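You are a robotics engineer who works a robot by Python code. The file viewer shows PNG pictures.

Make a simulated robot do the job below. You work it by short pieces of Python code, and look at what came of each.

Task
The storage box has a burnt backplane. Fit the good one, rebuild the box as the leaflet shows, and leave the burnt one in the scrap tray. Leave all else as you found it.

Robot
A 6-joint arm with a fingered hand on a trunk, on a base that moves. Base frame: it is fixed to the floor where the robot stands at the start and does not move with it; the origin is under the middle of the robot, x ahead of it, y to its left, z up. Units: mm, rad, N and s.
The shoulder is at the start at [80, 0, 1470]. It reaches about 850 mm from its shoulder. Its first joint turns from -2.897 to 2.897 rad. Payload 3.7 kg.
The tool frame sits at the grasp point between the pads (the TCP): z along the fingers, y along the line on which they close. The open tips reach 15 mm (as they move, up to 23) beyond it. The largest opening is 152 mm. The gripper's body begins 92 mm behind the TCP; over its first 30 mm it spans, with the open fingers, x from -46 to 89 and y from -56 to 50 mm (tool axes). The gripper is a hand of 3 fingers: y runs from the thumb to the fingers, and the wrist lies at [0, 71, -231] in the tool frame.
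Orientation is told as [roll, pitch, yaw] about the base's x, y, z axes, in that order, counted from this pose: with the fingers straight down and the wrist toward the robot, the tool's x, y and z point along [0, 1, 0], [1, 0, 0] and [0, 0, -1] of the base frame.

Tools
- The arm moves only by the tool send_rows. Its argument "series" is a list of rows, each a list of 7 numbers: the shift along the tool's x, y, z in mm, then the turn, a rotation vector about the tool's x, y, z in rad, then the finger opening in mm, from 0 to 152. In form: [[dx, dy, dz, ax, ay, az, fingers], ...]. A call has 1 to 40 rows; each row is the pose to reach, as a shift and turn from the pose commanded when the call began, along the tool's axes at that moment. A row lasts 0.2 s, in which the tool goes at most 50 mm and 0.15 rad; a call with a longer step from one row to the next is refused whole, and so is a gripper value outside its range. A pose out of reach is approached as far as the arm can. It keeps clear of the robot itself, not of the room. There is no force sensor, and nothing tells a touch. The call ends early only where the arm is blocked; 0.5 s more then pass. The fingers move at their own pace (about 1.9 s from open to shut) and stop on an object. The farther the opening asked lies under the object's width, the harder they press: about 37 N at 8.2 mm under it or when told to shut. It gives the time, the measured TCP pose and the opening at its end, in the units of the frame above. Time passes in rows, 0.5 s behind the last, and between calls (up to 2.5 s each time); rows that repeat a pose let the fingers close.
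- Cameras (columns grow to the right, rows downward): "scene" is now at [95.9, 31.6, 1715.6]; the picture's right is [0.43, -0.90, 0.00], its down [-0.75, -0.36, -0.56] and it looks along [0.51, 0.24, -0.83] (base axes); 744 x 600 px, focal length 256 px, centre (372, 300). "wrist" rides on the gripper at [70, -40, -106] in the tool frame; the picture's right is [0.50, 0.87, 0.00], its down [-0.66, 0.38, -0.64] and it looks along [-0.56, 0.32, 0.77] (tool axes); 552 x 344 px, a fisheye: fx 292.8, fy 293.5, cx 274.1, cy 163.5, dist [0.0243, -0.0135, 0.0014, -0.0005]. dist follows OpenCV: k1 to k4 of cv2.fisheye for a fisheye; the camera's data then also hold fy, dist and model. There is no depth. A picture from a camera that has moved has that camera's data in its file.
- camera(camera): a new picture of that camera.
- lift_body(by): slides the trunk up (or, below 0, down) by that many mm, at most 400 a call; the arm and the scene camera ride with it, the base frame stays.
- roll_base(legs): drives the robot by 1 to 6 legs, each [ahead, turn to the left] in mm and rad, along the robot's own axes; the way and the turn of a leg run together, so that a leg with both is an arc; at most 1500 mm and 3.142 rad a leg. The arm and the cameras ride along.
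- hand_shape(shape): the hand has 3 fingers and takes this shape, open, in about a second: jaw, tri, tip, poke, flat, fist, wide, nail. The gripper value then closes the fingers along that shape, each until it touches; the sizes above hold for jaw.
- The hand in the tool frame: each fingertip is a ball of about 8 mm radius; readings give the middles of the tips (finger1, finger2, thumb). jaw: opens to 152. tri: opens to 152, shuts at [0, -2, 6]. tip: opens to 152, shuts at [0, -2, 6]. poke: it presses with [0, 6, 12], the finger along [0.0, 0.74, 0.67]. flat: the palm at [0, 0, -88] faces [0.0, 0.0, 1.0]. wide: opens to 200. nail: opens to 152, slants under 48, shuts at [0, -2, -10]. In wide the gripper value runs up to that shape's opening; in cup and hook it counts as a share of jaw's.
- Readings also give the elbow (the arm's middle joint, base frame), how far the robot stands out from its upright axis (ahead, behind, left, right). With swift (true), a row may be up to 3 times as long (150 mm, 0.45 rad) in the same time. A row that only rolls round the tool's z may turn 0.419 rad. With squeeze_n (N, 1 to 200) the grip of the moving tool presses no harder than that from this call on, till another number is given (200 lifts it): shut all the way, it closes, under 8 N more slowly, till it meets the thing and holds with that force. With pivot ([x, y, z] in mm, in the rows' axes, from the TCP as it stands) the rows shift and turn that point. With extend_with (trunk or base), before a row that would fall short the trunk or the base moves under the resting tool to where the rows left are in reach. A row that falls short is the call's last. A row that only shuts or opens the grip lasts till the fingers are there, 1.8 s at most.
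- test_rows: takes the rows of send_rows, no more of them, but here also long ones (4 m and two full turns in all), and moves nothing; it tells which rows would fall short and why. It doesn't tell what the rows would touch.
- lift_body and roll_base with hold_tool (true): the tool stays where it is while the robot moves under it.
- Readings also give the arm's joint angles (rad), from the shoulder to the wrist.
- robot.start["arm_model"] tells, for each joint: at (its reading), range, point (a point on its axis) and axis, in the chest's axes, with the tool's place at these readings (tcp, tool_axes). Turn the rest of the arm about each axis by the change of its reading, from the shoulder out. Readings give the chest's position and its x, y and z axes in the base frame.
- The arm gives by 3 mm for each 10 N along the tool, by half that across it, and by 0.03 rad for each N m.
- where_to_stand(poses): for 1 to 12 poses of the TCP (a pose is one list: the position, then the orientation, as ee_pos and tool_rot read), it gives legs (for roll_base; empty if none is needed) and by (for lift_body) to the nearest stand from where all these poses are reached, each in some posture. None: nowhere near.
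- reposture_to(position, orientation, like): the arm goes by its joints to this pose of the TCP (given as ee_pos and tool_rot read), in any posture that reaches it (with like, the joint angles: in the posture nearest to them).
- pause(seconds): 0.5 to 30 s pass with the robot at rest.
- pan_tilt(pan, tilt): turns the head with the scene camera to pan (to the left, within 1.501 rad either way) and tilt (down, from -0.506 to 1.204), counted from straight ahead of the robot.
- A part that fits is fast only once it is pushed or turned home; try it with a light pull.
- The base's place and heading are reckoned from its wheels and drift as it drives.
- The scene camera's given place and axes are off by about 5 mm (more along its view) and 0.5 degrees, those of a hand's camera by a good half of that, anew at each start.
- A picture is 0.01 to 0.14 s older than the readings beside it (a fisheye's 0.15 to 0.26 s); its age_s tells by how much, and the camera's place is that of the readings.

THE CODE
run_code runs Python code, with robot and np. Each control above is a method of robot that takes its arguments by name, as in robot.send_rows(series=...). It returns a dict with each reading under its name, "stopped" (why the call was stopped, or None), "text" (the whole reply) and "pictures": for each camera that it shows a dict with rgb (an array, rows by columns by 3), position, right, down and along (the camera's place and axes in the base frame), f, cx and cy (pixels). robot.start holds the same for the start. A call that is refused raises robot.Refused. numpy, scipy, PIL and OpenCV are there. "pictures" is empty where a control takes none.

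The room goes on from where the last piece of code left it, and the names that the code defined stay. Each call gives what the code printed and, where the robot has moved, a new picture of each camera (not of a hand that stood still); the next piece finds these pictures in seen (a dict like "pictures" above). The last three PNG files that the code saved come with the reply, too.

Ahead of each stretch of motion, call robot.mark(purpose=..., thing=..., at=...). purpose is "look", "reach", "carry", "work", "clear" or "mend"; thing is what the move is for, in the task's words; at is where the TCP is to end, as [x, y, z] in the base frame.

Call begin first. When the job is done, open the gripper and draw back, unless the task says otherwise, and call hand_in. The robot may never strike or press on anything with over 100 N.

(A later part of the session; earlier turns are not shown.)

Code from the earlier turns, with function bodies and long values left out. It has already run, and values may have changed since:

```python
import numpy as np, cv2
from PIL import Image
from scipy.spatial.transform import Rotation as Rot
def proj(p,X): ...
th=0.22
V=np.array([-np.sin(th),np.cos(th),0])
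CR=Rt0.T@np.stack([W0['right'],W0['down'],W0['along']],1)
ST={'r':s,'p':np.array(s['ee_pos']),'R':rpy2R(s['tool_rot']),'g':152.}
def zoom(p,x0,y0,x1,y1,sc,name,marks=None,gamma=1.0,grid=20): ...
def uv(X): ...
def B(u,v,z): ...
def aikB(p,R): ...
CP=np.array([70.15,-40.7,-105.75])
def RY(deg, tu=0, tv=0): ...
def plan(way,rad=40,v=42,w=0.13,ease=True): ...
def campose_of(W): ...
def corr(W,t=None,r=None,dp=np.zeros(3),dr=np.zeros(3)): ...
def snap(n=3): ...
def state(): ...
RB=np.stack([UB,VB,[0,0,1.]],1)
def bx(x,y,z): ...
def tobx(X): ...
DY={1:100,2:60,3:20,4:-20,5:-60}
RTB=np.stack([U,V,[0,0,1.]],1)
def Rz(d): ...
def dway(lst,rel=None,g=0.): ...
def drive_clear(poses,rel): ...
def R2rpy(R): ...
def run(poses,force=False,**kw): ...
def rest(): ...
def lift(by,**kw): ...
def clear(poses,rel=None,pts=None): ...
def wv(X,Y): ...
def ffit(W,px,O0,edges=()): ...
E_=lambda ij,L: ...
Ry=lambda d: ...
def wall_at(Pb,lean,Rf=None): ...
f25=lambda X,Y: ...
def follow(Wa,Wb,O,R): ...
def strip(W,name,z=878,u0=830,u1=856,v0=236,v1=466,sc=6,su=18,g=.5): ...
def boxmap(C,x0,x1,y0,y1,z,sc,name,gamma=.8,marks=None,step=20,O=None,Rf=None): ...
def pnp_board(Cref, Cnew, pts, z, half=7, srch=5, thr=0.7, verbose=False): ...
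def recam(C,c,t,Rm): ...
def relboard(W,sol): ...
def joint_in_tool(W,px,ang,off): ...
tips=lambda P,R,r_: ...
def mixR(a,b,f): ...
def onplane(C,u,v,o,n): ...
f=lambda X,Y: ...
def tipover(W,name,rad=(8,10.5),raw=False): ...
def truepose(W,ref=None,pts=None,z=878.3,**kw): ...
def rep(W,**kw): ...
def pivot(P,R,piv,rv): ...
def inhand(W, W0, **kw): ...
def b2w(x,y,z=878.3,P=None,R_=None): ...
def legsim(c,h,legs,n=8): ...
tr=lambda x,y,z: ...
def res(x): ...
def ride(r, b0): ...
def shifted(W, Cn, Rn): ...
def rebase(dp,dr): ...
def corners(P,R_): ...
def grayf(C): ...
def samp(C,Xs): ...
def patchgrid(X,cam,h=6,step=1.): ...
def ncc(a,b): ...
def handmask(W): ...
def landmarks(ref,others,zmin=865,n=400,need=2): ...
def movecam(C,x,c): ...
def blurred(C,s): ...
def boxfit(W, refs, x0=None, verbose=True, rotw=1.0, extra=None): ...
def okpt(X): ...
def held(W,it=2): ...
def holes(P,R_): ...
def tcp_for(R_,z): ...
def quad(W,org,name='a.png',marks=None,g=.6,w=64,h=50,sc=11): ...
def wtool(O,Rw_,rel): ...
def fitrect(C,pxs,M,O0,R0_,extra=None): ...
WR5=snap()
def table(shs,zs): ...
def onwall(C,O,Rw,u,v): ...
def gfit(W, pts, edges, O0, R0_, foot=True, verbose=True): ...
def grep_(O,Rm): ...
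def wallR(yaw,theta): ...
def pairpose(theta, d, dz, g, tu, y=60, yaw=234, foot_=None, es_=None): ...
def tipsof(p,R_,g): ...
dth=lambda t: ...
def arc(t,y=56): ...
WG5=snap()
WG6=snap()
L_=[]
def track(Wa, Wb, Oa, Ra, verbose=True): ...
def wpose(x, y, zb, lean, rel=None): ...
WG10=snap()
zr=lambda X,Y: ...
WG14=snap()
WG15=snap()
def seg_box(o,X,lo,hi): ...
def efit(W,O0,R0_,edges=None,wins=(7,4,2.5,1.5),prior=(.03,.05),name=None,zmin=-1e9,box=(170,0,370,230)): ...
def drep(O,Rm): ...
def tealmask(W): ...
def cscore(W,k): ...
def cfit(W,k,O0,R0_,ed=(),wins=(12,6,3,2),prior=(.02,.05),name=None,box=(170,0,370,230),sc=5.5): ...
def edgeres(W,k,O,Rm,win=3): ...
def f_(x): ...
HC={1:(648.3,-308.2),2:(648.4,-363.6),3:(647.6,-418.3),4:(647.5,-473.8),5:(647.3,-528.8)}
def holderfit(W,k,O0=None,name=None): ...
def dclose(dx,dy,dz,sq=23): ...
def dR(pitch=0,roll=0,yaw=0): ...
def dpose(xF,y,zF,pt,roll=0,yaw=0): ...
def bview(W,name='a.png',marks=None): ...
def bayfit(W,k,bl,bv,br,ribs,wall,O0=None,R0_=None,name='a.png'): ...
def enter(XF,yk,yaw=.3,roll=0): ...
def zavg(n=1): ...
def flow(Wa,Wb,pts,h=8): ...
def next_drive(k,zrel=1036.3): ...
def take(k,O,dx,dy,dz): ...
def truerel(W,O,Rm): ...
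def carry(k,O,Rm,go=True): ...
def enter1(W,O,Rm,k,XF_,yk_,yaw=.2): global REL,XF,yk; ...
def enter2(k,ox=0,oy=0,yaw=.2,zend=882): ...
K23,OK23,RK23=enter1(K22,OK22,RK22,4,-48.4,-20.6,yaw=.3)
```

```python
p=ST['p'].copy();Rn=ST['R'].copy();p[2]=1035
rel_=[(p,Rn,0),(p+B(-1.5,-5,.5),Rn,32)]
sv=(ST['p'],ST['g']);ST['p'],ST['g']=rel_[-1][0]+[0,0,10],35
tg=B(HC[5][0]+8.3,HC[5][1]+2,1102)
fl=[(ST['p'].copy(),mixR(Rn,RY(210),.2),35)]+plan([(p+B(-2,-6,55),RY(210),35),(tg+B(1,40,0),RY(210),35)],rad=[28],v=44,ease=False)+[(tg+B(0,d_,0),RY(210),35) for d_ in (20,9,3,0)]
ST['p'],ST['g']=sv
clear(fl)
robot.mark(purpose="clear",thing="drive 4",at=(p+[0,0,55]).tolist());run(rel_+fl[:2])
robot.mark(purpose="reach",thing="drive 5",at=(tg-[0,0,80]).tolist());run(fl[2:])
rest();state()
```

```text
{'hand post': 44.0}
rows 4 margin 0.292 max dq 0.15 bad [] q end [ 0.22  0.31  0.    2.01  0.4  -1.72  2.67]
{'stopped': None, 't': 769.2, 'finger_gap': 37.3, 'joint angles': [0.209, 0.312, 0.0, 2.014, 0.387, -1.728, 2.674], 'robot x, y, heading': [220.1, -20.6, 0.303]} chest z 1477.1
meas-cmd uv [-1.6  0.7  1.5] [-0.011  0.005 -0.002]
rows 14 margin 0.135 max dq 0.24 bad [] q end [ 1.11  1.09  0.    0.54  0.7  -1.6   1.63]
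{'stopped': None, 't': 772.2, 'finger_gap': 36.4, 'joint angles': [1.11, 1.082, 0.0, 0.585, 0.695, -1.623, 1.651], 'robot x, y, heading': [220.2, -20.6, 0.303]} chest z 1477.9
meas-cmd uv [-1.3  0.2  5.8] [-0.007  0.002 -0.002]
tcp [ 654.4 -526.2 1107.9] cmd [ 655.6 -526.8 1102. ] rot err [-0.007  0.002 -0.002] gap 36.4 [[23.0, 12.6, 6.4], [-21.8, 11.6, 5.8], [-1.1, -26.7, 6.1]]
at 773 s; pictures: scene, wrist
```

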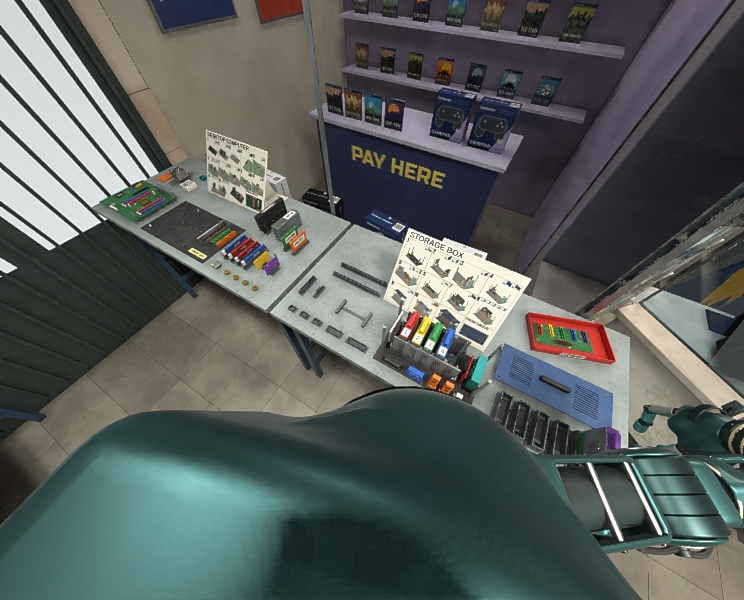

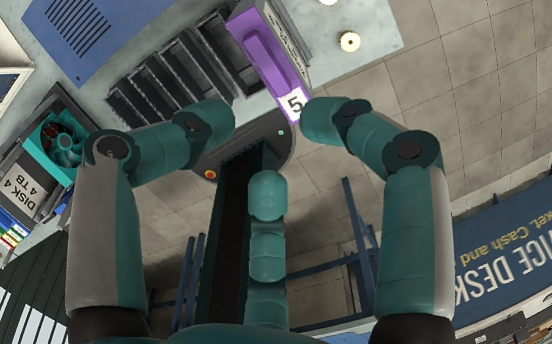

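```python
K25=snap();OK25,RK25=cfit(K25,5,B(HC[5][0]+5,HC[5][1]-1.5,1005),RTB,prior=(.02,np.array([3,3,.3])))
pc,Rc=campose_of(K25);off=(pc-OK25)@RK25
if abs(off[1]-5)<4 and abs(off[0])<7:
    lift(-83);rest();K26=snap();state()
    OK26,RK26=cfit(K26,5,OK25,RTB,name='a.png',prior=(.02,np.array([3,3,.3])))
```

```text
cfit n 54 median 0.05 >1px 1 edges [] | top box [ -45.9 -479.3 1000.6] uv [ 651.5 -528.8] rot deg [-0.   0.   0.3] bottom box [ -45.9 -479.3  869.6]
    tcp in drive [  2.    3.7 106.7] tips [[2.5, -22.6, 100.4], [-18.9, 16.8, 100.8], [24.6, 17.9, 100.4]]
lift None -82.7 [-755.0, 85.0]
tcp [ 653.9 -526.8 1025.5] cmd [ 655.6 -526.8 1019. ] rot err [-0.007  0.002 -0.002] gap 36.4 [[23.0, 12.6, 6.4], [-21.8, 11.6, 5.8], [-1.1, -26.7, 6.1]]
cfit n 40 median 0.12 >1px 4 edges [] | top box [ -44.4 -481.5 1005.1] uv [ 653.  -530.9] rot deg [-0.   0.   0.3] bottom box [ -44.5 -481.5  874.1]
    tcp in drive [ 0.8  4.7 20.4] tips [[1.3, -21.5, 14.1], [-20.1, 17.8, 14.5], [23.4, 18.9, 14.2]]
at 775 s; pictures: scene, wrist, a.png
```

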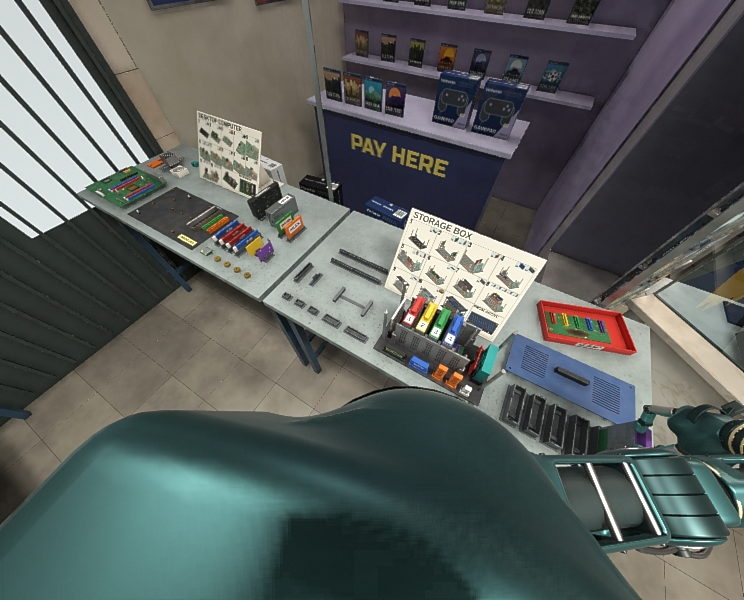

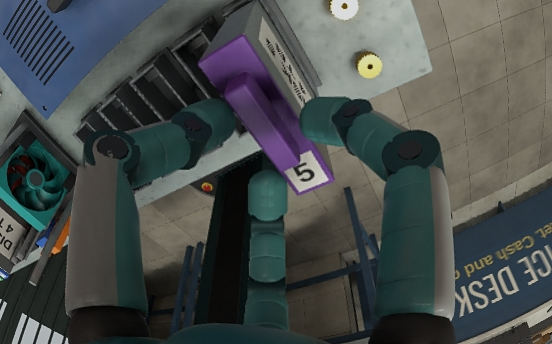

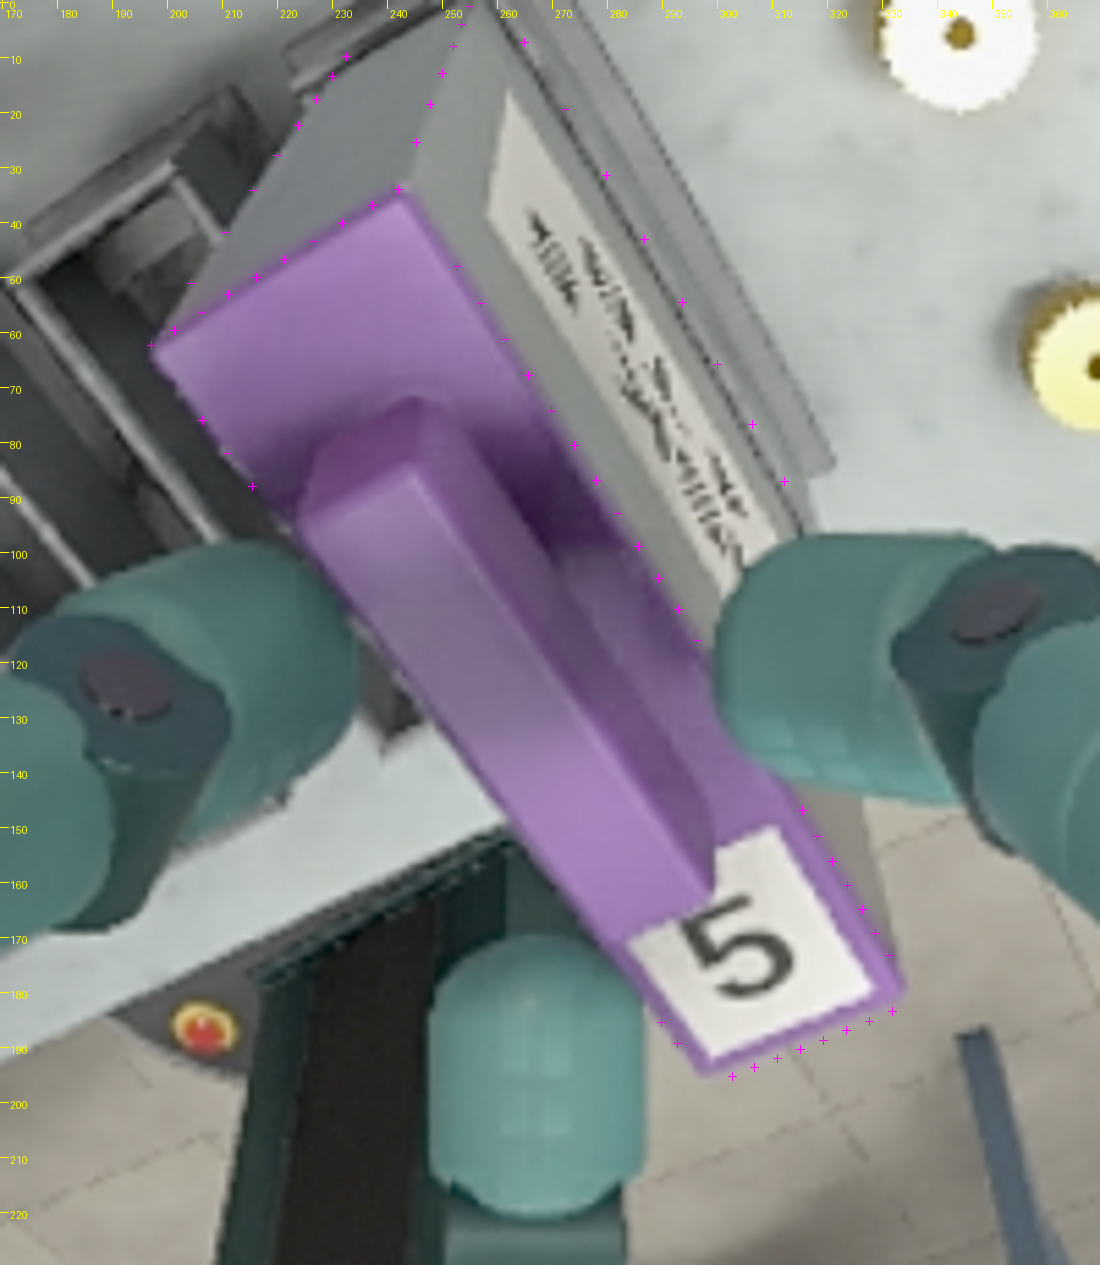

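```python
K27,OK27,RK27=take(5,OK26,0,.8,-2.9)
```

```text
rows 3 margin 0.378 max dq 0.08 bad [] q end [ 1.1   1.03  0.    0.66  0.69 -1.63  1.66]
{'stopped': None, 't': 775.8, 'finger_gap': 13.8, 'joint angles': [1.096, 1.012, 0.0, 0.726, 0.677, -1.658, 1.695], 'robot x, y, heading': [220.2, -20.6, 0.303]} chest z 1395.2
meas-cmd uv [-0.4  2.2  5.8] [-0.008  0.007 -0.001]
rows 6 margin 0.339 max dq 0.06 bad [] q end [ 1.1   1.03  0.    0.71  0.69 -1.67  1.7 ]
{'stopped': None, 't': 777.4, 'finger_gap': 9.9, 'joint angles': [1.096, 1.012, 0.0, 0.777, 0.681, -1.698, 1.726], 'robot x, y, heading': [220.2, -20.6, 0.303]} chest z 1395.5
meas-cmd uv [-0.5  2.   5.3] [-0.008  0.006 -0.003]
tcp [ 655.3 -518.7 1034.1] cmd [ 655.6 -520.7 1029.1] rot err [-0.009  0.006 -0.003] gap 9.9 [[17.9, 10.4, 5.5], [-5.8, 3.5, 2.0], [-0.1, -6.2, 5.2]]
cfit n 37 median 0.14 >1px 0 edges [] | top box [ -45.6 -479.8 1017.8] uv [ 651.8 -529.2] rot deg [-1.2  0.3  0.5] bottom box [ -46.4 -482.6  886.9]
    tcp in drive [ 1.8  9.7 16.8] tips [[1.6, -11.1, 11.4], [-4.1, 13.0, 14.8], [7.2, 12.8, 11.6]]
at 778 s; pictures: scene, wrist, a.png
```

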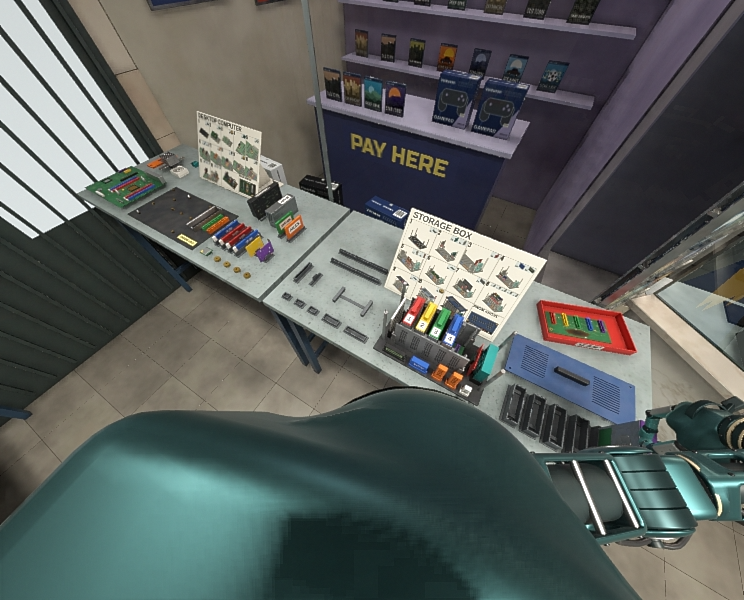

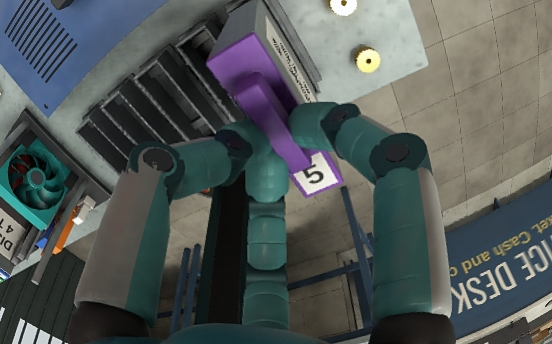

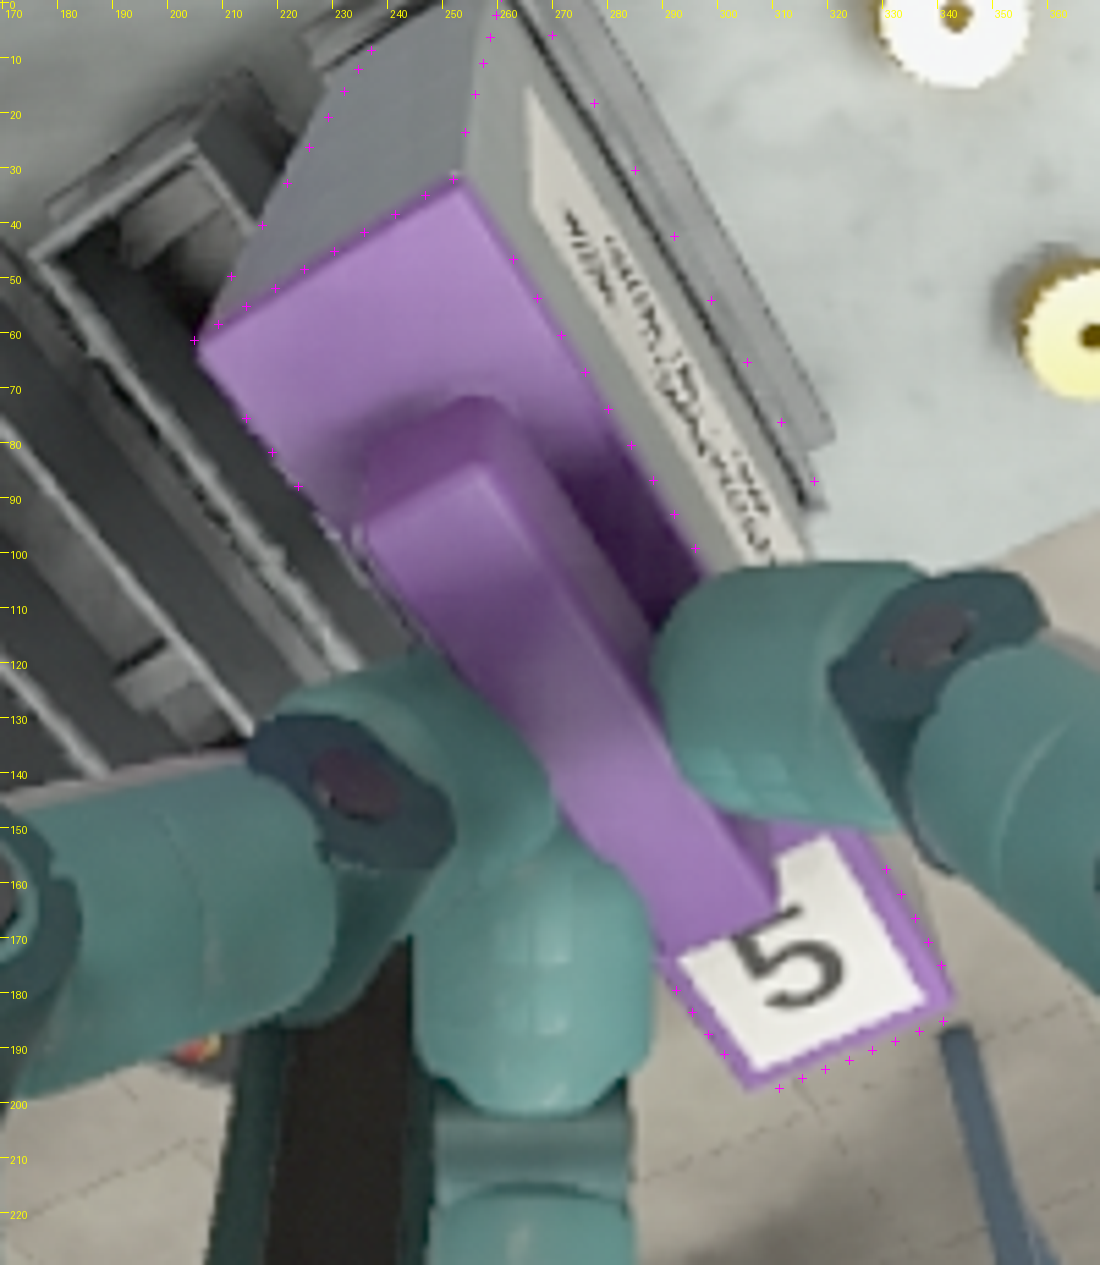

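```python
REL=truerel(K27,OK27,RB@Rz(.4))
lift(83)
Oe=ST['p']+ST['R']@REL[0];yk=DY[5]-1.
lst=[(bx(-15,-410,1140),dR(2)),(bx(56,-232,1206),dR(5)),(bx(52,-120,1204),dR(5)),(bx(22,yk-5,1180),dR(5)),dpose(-49+4.5,yk,1003,5)]
poses=plan(dway(lst),rad=[40,45,30,15],v=32,w=.08);print(drive_clear(poses,REL),[tobx(p_+R_@REL[0]).tolist() for p_,R_,_ in poses[-6:]])
run(poses);rest();K28=snap();state()
OK28,RK28=cfit(K28,5,ST['p']+ST['R']@REL[0],ST['R']@REL[1],prior=(.02,.3));bview(K28)
```

```text
lift None 81.9 [-838.0, 2.0]
17.1 [[50.7, -129.3, 1202.8], [41.6, -101.9, 1195.7], [28.3, -77.4, 1185.0], [12.3, -64.2, 1165.2], [0.0, -62.0, 1146.6], [-5.7, -61.0, 1137.9]]
rows 19 margin 0.034 max dq 0.15 bad [] q end [ 0.29  0.39  0.    2.19  0.46 -1.9   2.71]
{'stopped': None, 't': 783.7, 'finger_gap': 9.8, 'joint angles': [0.283, 0.4, 0.0, 2.196, 0.45, -1.915, 2.712], 'robot x, y, heading': [220.2, -20.6, 0.303]} chest z 1477.2
meas-cmd uv [-0.4  2.1  1.7] [-0.006  0.006 -0.001]
tcp [ 695.4 -100.2 1156.6] cmd [ 695.6 -102.1 1154.7] rot err [-0.006  0.006 -0.001] gap 9.8 [[17.9, 10.4, 5.5], [-5.8, 3.5, 2.0], [-0.1, -6.2, 5.2]]
cfit n 35 median 0.18 >1px 0 edges [] | top box [  -6.4  -59.1 1140. ] uv [ 692.9 -108.7] rot deg [-2.1 -4.3  0.2] bottom box [   3.5  -63.8 1009.5]
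    tcp in drive [ 1.9  9.7 16.7] tips [[1.7, -11.0, 11.0], [-4.0, 13.0, 14.7], [7.3, 12.9, 11.5]]
at 784 s; pictures: scene, wrist, a.png
```

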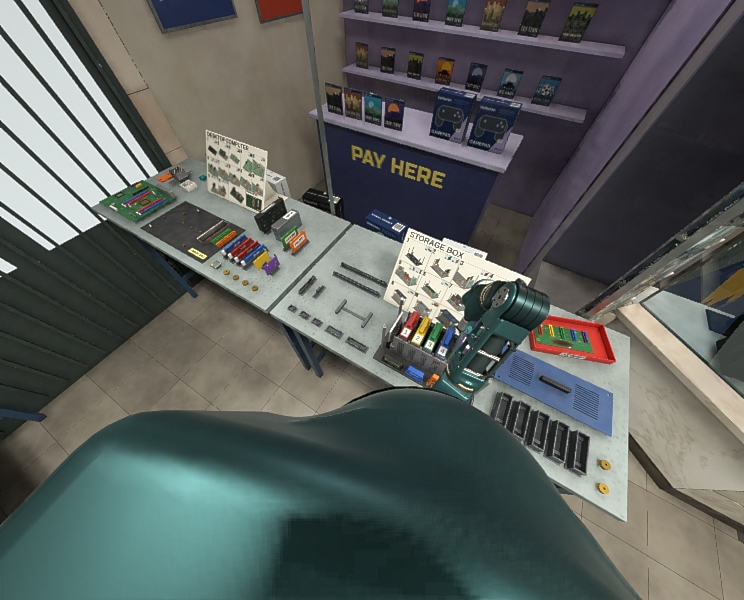

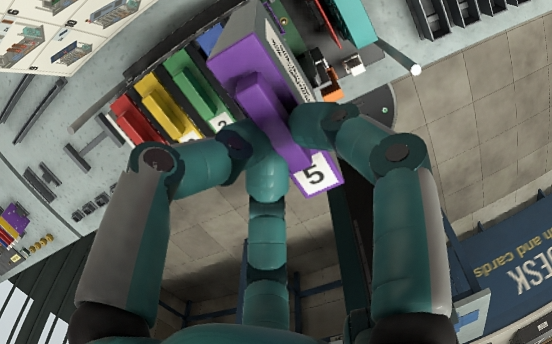

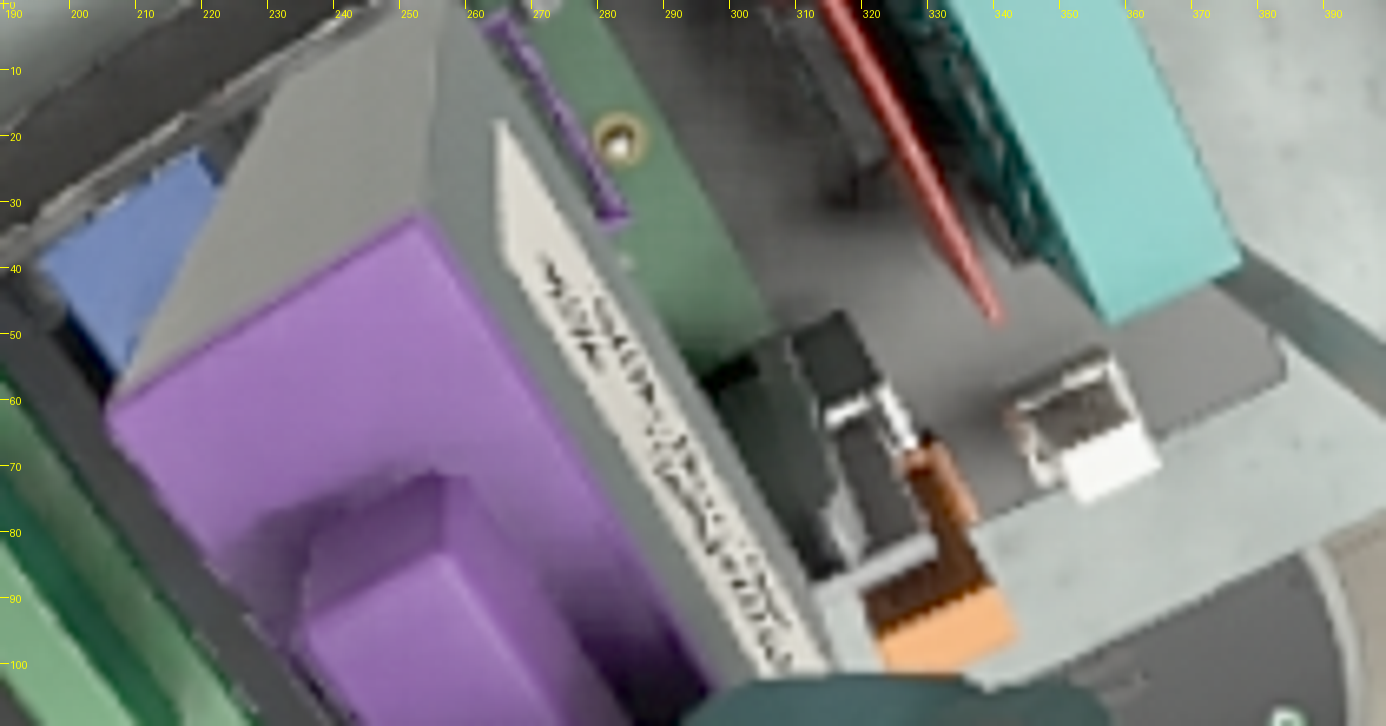

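```python
OK28,RK28=bayfit(K28,5,[(268,112),(208,215),(150,325)],[(426,160),(433,70)],[(492,60),(567,180),(662,322),(718,420),(808,575)],[(846,528)],[(830,578),(928,530)],name=None)
```

```text
cfit n 34 median 0.24 >1px 1 edges [ 0.1 -0.2 -0.1  0.5 -0.2  0.4  0.5 -0.5 -0.2 -0.2] | top box [  -6.4  -59.1 1139.7] uv [ 692.9 -108.7] rot deg [ 1.1 -4.5  0.6] bottom box [   3.9  -56.6 1009.1]
    tcp in drive [ 2.1 10.6 16.4] tips [[1.8, -10.4, 11.9], [-3.8, 13.8, 14.3], [7.5, 13.5, 11.1]]
ribs [[-43.2, -76.9, 994.0]] wall [[-48.8, -71.3, 995.0], [-48.8, -87.7, 995.0]]
F [ -46.4  -57.  1005.1] rear [  54.1  -56.1 1013.1]
at 784 s; pictures: none, as the robot has not moved
```

```python
K29,OK29,RK29=enter1(K28,OK28,RK28,5,-48.4,-58.7)
```

```text
rows 8 margin 0.117 max dq 0.03 bad [] q end [ 0.27  0.33  0.    2.16  0.42 -1.82  2.67]
{'stopped': None, 't': 786.4, 'finger_gap': 9.8, 'joint angles': [0.265, 0.335, 0.0, 2.166, 0.403, -1.827, 2.667], 'robot x, y, heading': [220.2, -20.6, 0.303]} chest z 1477.2
meas-cmd uv [-0.6  2.4  0.7] [-0.011  0.004  0.001]
tcp [ 694.4  -99.  1129.3] cmd [ 694.9 -101.3 1128.3] rot err [-0.009  0.001 -0.002] gap 9.8 [[17.9, 10.4, 5.5], [-5.8, 3.5, 2.0], [-0.1, -6.2, 5.2]]
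cfit n 34 median 0.22 >1px 0 edges [] | top box [  -6.2  -60.3 1111.2] uv [ 693.  -109.9] rot deg [-3.3 -3.7  0.1] bottom box [  2.3 -67.8 980.7]
    tcp in drive [ 2.1  9.7 17.4] tips [[1.8, -11.0, 11.8], [-3.8, 13.0, 15.3], [7.5, 12.8, 12.3]]
at 787 s; pictures: scene, wrist, a.png
```

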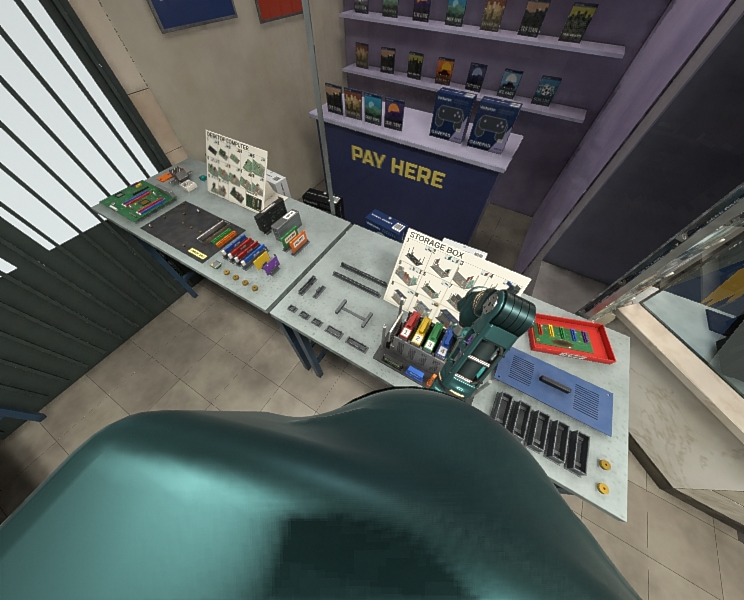

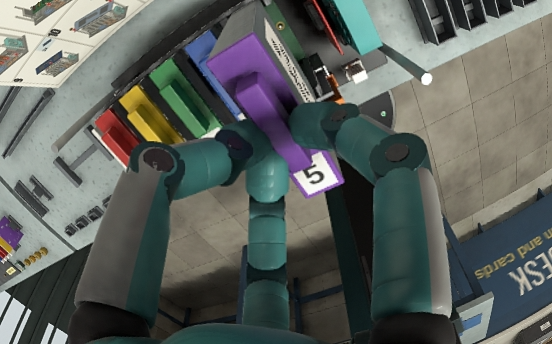

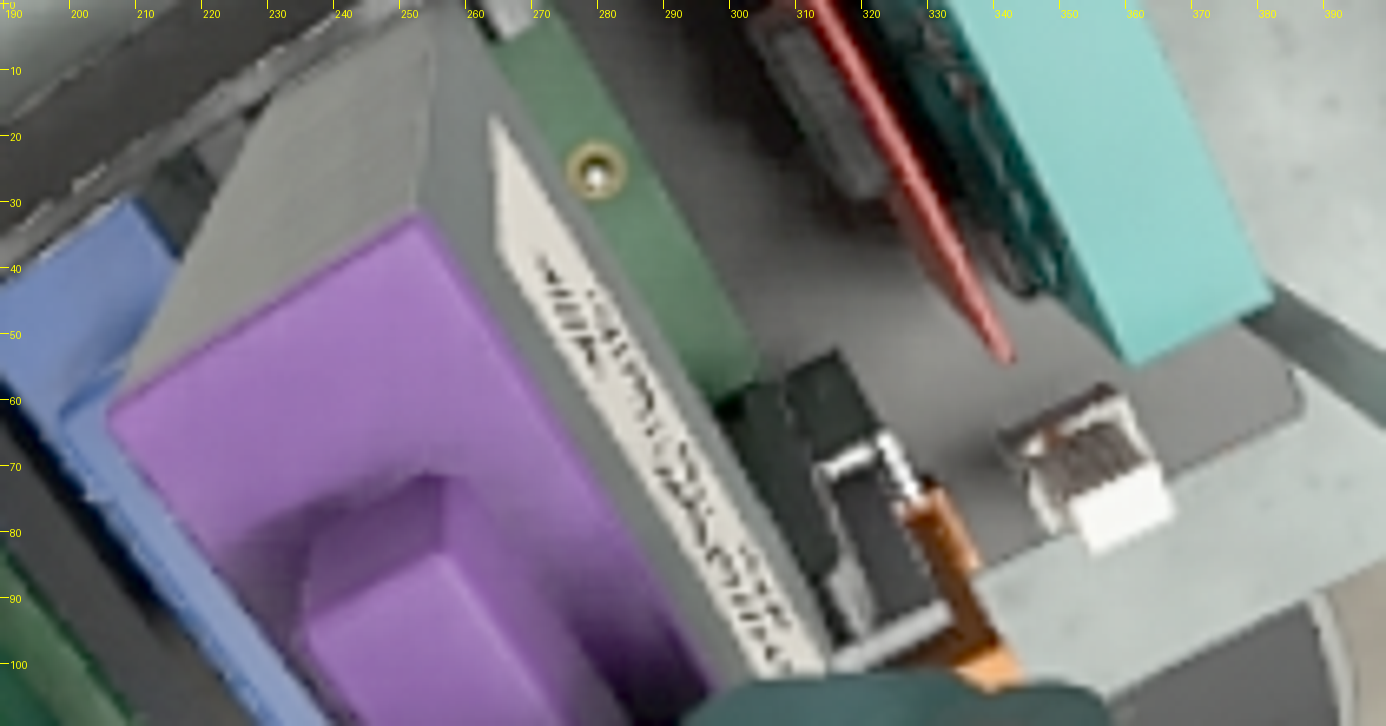

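```python
K30,OK30,RK30=enter2(5,-.3,-.6,zend=882.7)
```

```text
rows 10 margin 0.195 max dq 0.04 bad [] q end [ 0.26  0.26  0.    1.9   0.39 -1.58  2.56]
{'stopped': None, 't': 789.3, 'finger_gap': 9.7, 'joint angles': [0.26, 0.257, 0.0, 1.915, 0.379, -1.587, 2.564], 'robot x, y, heading': [220.2, -20.6, 0.303]} chest z 1477.2
meas-cmd uv [-1.3  0.4  1.1] [-0.004 -0.     0.001]
rows 5 margin 0.438 max dq 0.02 bad [] q end [ 0.26  0.24  0.    1.87  0.39 -1.54  2.54]
{'stopped': None, 't': 790.4, 'finger_gap': 9.7, 'joint angles': [0.257, 0.246, 0.0, 1.89, 0.375, -1.55, 2.552], 'robot x, y, heading': [220.2, -20.6, 0.303]} chest z 1477.1
meas-cmd uv [-0.7  2.2  6.5] [-0.008 -0.006  0.001]
tcp [ 703.8  -99.1 1035.1] cmd [ 706.4 -102.  1028.4] rot err [-0.008 -0.007 -0.   ] gap 9.7 [[17.9, 10.4, 5.5], [-5.8, 3.5, 2.0], [-0.1, -6.2, 5.2]]
cfit n 34 median 0.17 >1px 1 edges [] | top box [   3.2  -60.4 1020.1] uv [ 702.5 -110. ] rot deg [-0.5 -0.   0.2] bottom box [  3.3 -61.4 889.1]
    tcp in drive [ 1.9 10.6 15.3] tips [[1.6, -10.3, 10.7], [-4.0, 13.9, 13.1], [7.3, 13.5, 10.0]]
at 791 s; pictures: scene, wrist, a.png
```

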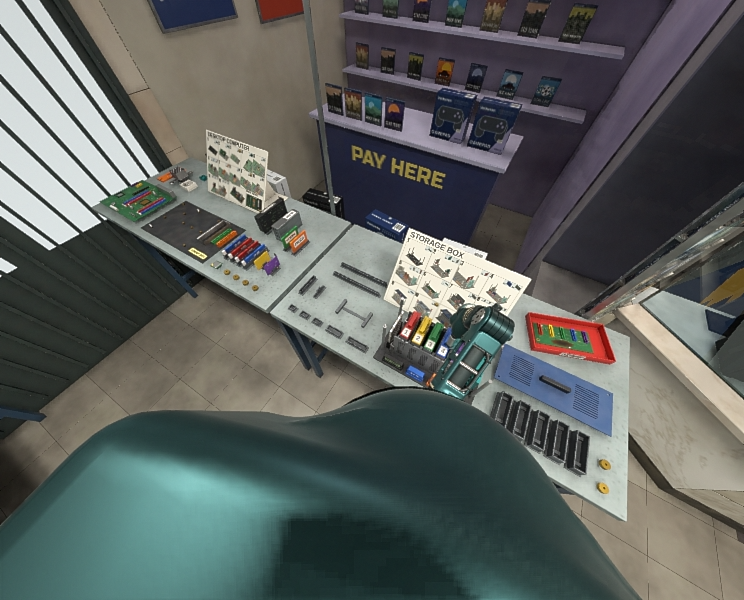

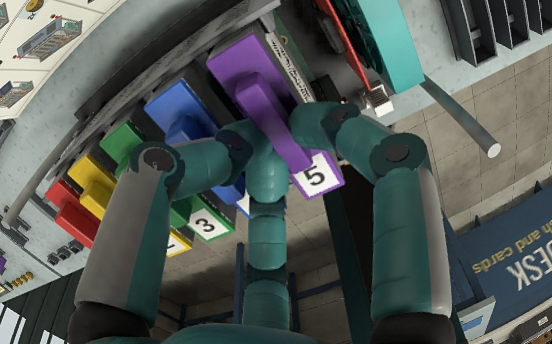

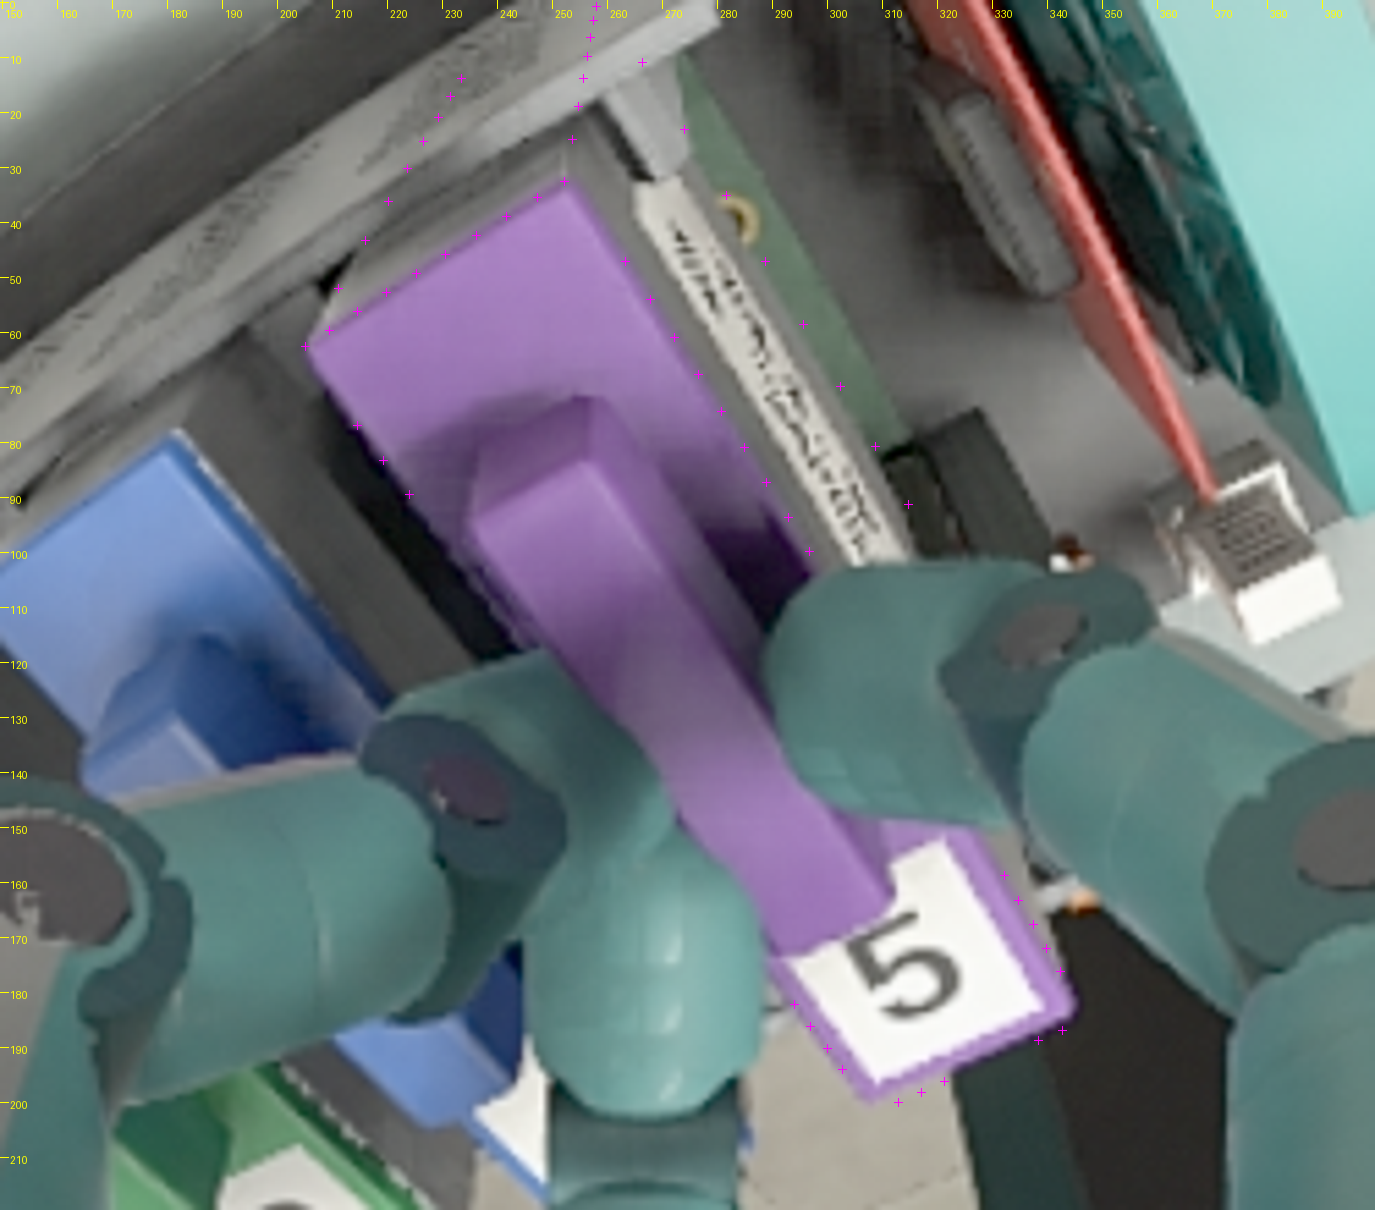

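```python
names=['LID0','LID1','LID2','LID3','LID4','LID6']
ims=[(255*(globals()[n]['rgb']/255.)**.75).astype(np.uint8) for n in names]
Image.fromarray(np.vstack([np.hstack(ims[i:i+2]) for i in range(0,len(ims),2)])).resize((1380,1290)).save('a.png')
for n in names: print(n,uv(globals()[n]['cmd'][0]),np.degrees(R2rpy(globals()[n]['cmd'][1])-np.array([0,0,th])).round(1),globals()[n]['read']['chest position'][2])
for x in sorted(L_):
    if x[0]<252: print(x[:4],np.degrees(R2rpy(globals()[x[1]]['cmd'][1])[2]-th).round(0))
```

```text
LID0 [ 704.2  -49.6 1058.5] [  0.    0.  119.7] 1477.1
LID1 [ 704.2  -49.6 1072.5] [  0.    0.  119.7] 1477.9
LID2 [ 704.7  -50.1 1096.5] [  0.    0.  119.7] 1477.9
LID3 [ 821. -434.  922.] [  0.    0.  120.5] 1300.1
LID4 [ 821. -434.  893.] [  0.    0.  120.5] 1271.3
LID6 [ 821. -434. 1104.] [  0.    0.  120.5] 1479.4
(13.5, 'W5', [757.7, -210.1, 1060.0], 42.5) 72.0
(15.7, 'W6', [757.7, -210.1, 1061.0], 20.5) 72.0
(18.5, 'W7', [758.7, -210.5, 1064.0], 19.8) 148.0
(24.5, 'W8', [758.7, -210.5, 1064.0], 23.3) 152.0
(38.0, 'W9', [758.7, -210.5, 1065.2], 23.1) 152.0
(38.0, 'cr', [758.7, -210.5, 1065.2], 23.1) 152.0
(55.1, 'W10', [758.7, -210.5, 1063.5], 19.2) 152.0
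(56.2, 'W11', [758.7, -210.5, 1068.0], 19.1) 152.0
(96.3, 'W12', [758.7, -210.5, 1066.1], 24.6) 152.0
(98.9, 'C13', [758.7, -210.5, 1092.1], 24.5) -123.0
(98.9, 'W13', [758.7, -210.5, 1092.1], 24.5) 148.0
(105.7, 'C14', [655.0, -600.0, 905.0], 25.0) 98.0
(105.7, 'W14', [655.0, -600.0, 905.0], 25.0) 98.0
(107.2, 'W15', [655.0, -600.0, 874.5], 25.3) 98.0
(116.9, 'W17', [642.1, 112.2, 1092.0], 43.3) 160.0
(120.4, 'W18', [640.7, 112.3, 1057.5], 23.2) 133.0
(200.1, 'W19', [640.7, 112.9, 1060.5], 25.4) -164.0
(231.9, 'W20', [640.6, 112.9, 1094.7], 23.9) -180.0
(239.2, 'W21', [593.0, -600.0, 874.6], 23.9) 96.0
(248.6, 'W22', [704.2, -49.6, 1058.5], 42.6) 120.0
(250.6, 'LID0', [704.2, -49.6, 1058.5], 16.8) 120.0
at 791 s; pictures: a.png
```

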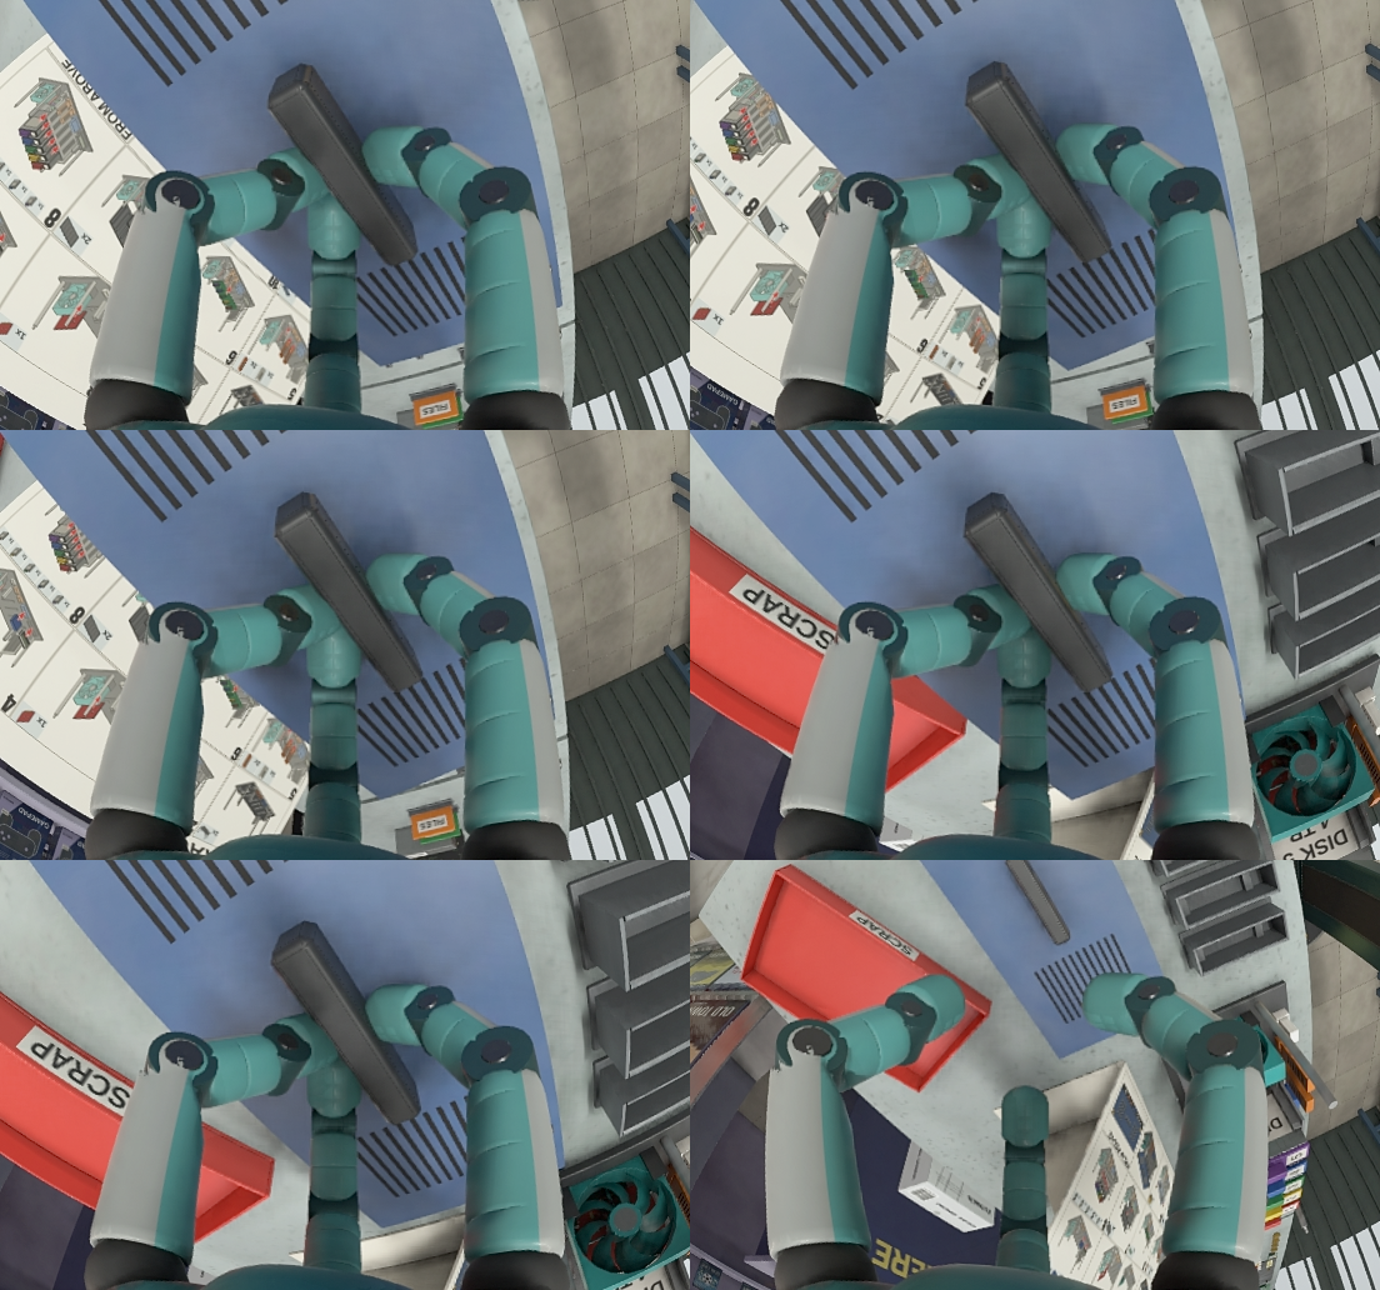

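```python
ims=[]
for W_,c_ in ((WR5,(528,135)),(WG14,(38,208)),(WG10,(525,122)),(WG15,(27,284)),(WG5,(530,310)),(WG6,(472,332))):
    x0=min(max(c_[0]-22,0),552-44);y0=min(max(c_[1]-22,0),344-44);zoom(W_,x0,y0,x0+44,y0+44,10,'a.png',gamma=.8,grid=10);ims.append(np.array(Image.open('a.png')))
Image.fromarray(np.vstack([np.hstack(ims[:3]),np.hstack(ims[3:])])).save('a.png')
def camat(P,R_):
    w=dict(WR5);Rc=R_@CR;w.update(position=P+R_@CP,right=Rc[:,0],down=Rc[:,1],along=Rc[:,2]);return corr(w)
HOLES=np.array([[-59,162,0.],[59,-162,0]]);LIDC=np.array([[71,175,0.],[71,-175,0],[-71,-175,0],[-71,175,0]])
mk=[]
for dy in (0,-8):
  for tl in (0,7):
    R_=RY(240,-tl);C_=camat(B(9.4,dy,0)+Rot.from_rotvec(V*np.radians(tl)).as_matrix()@np.array([0,0,16.8]),R_);q=proj(C_,HOLES@RTB.T);mk+=list(q);print(dy,tl,q.round(1).tolist())
zoom(WR5,0,0,552,344,2.5,'b.png',gamma=.8,marks=mk)
```

```text
0 0 [[65.8, 211.6], [545.9, 75.0]]
0 7 [[69.8, 203.5], [552.0, 80.3]]
-8 0 [[58.8, 210.9], [538.3, 72.9]]
-8 7 [[62.9, 203.0], [544.5, 78.3]]
at 791 s; pictures: a.png, b.png
```

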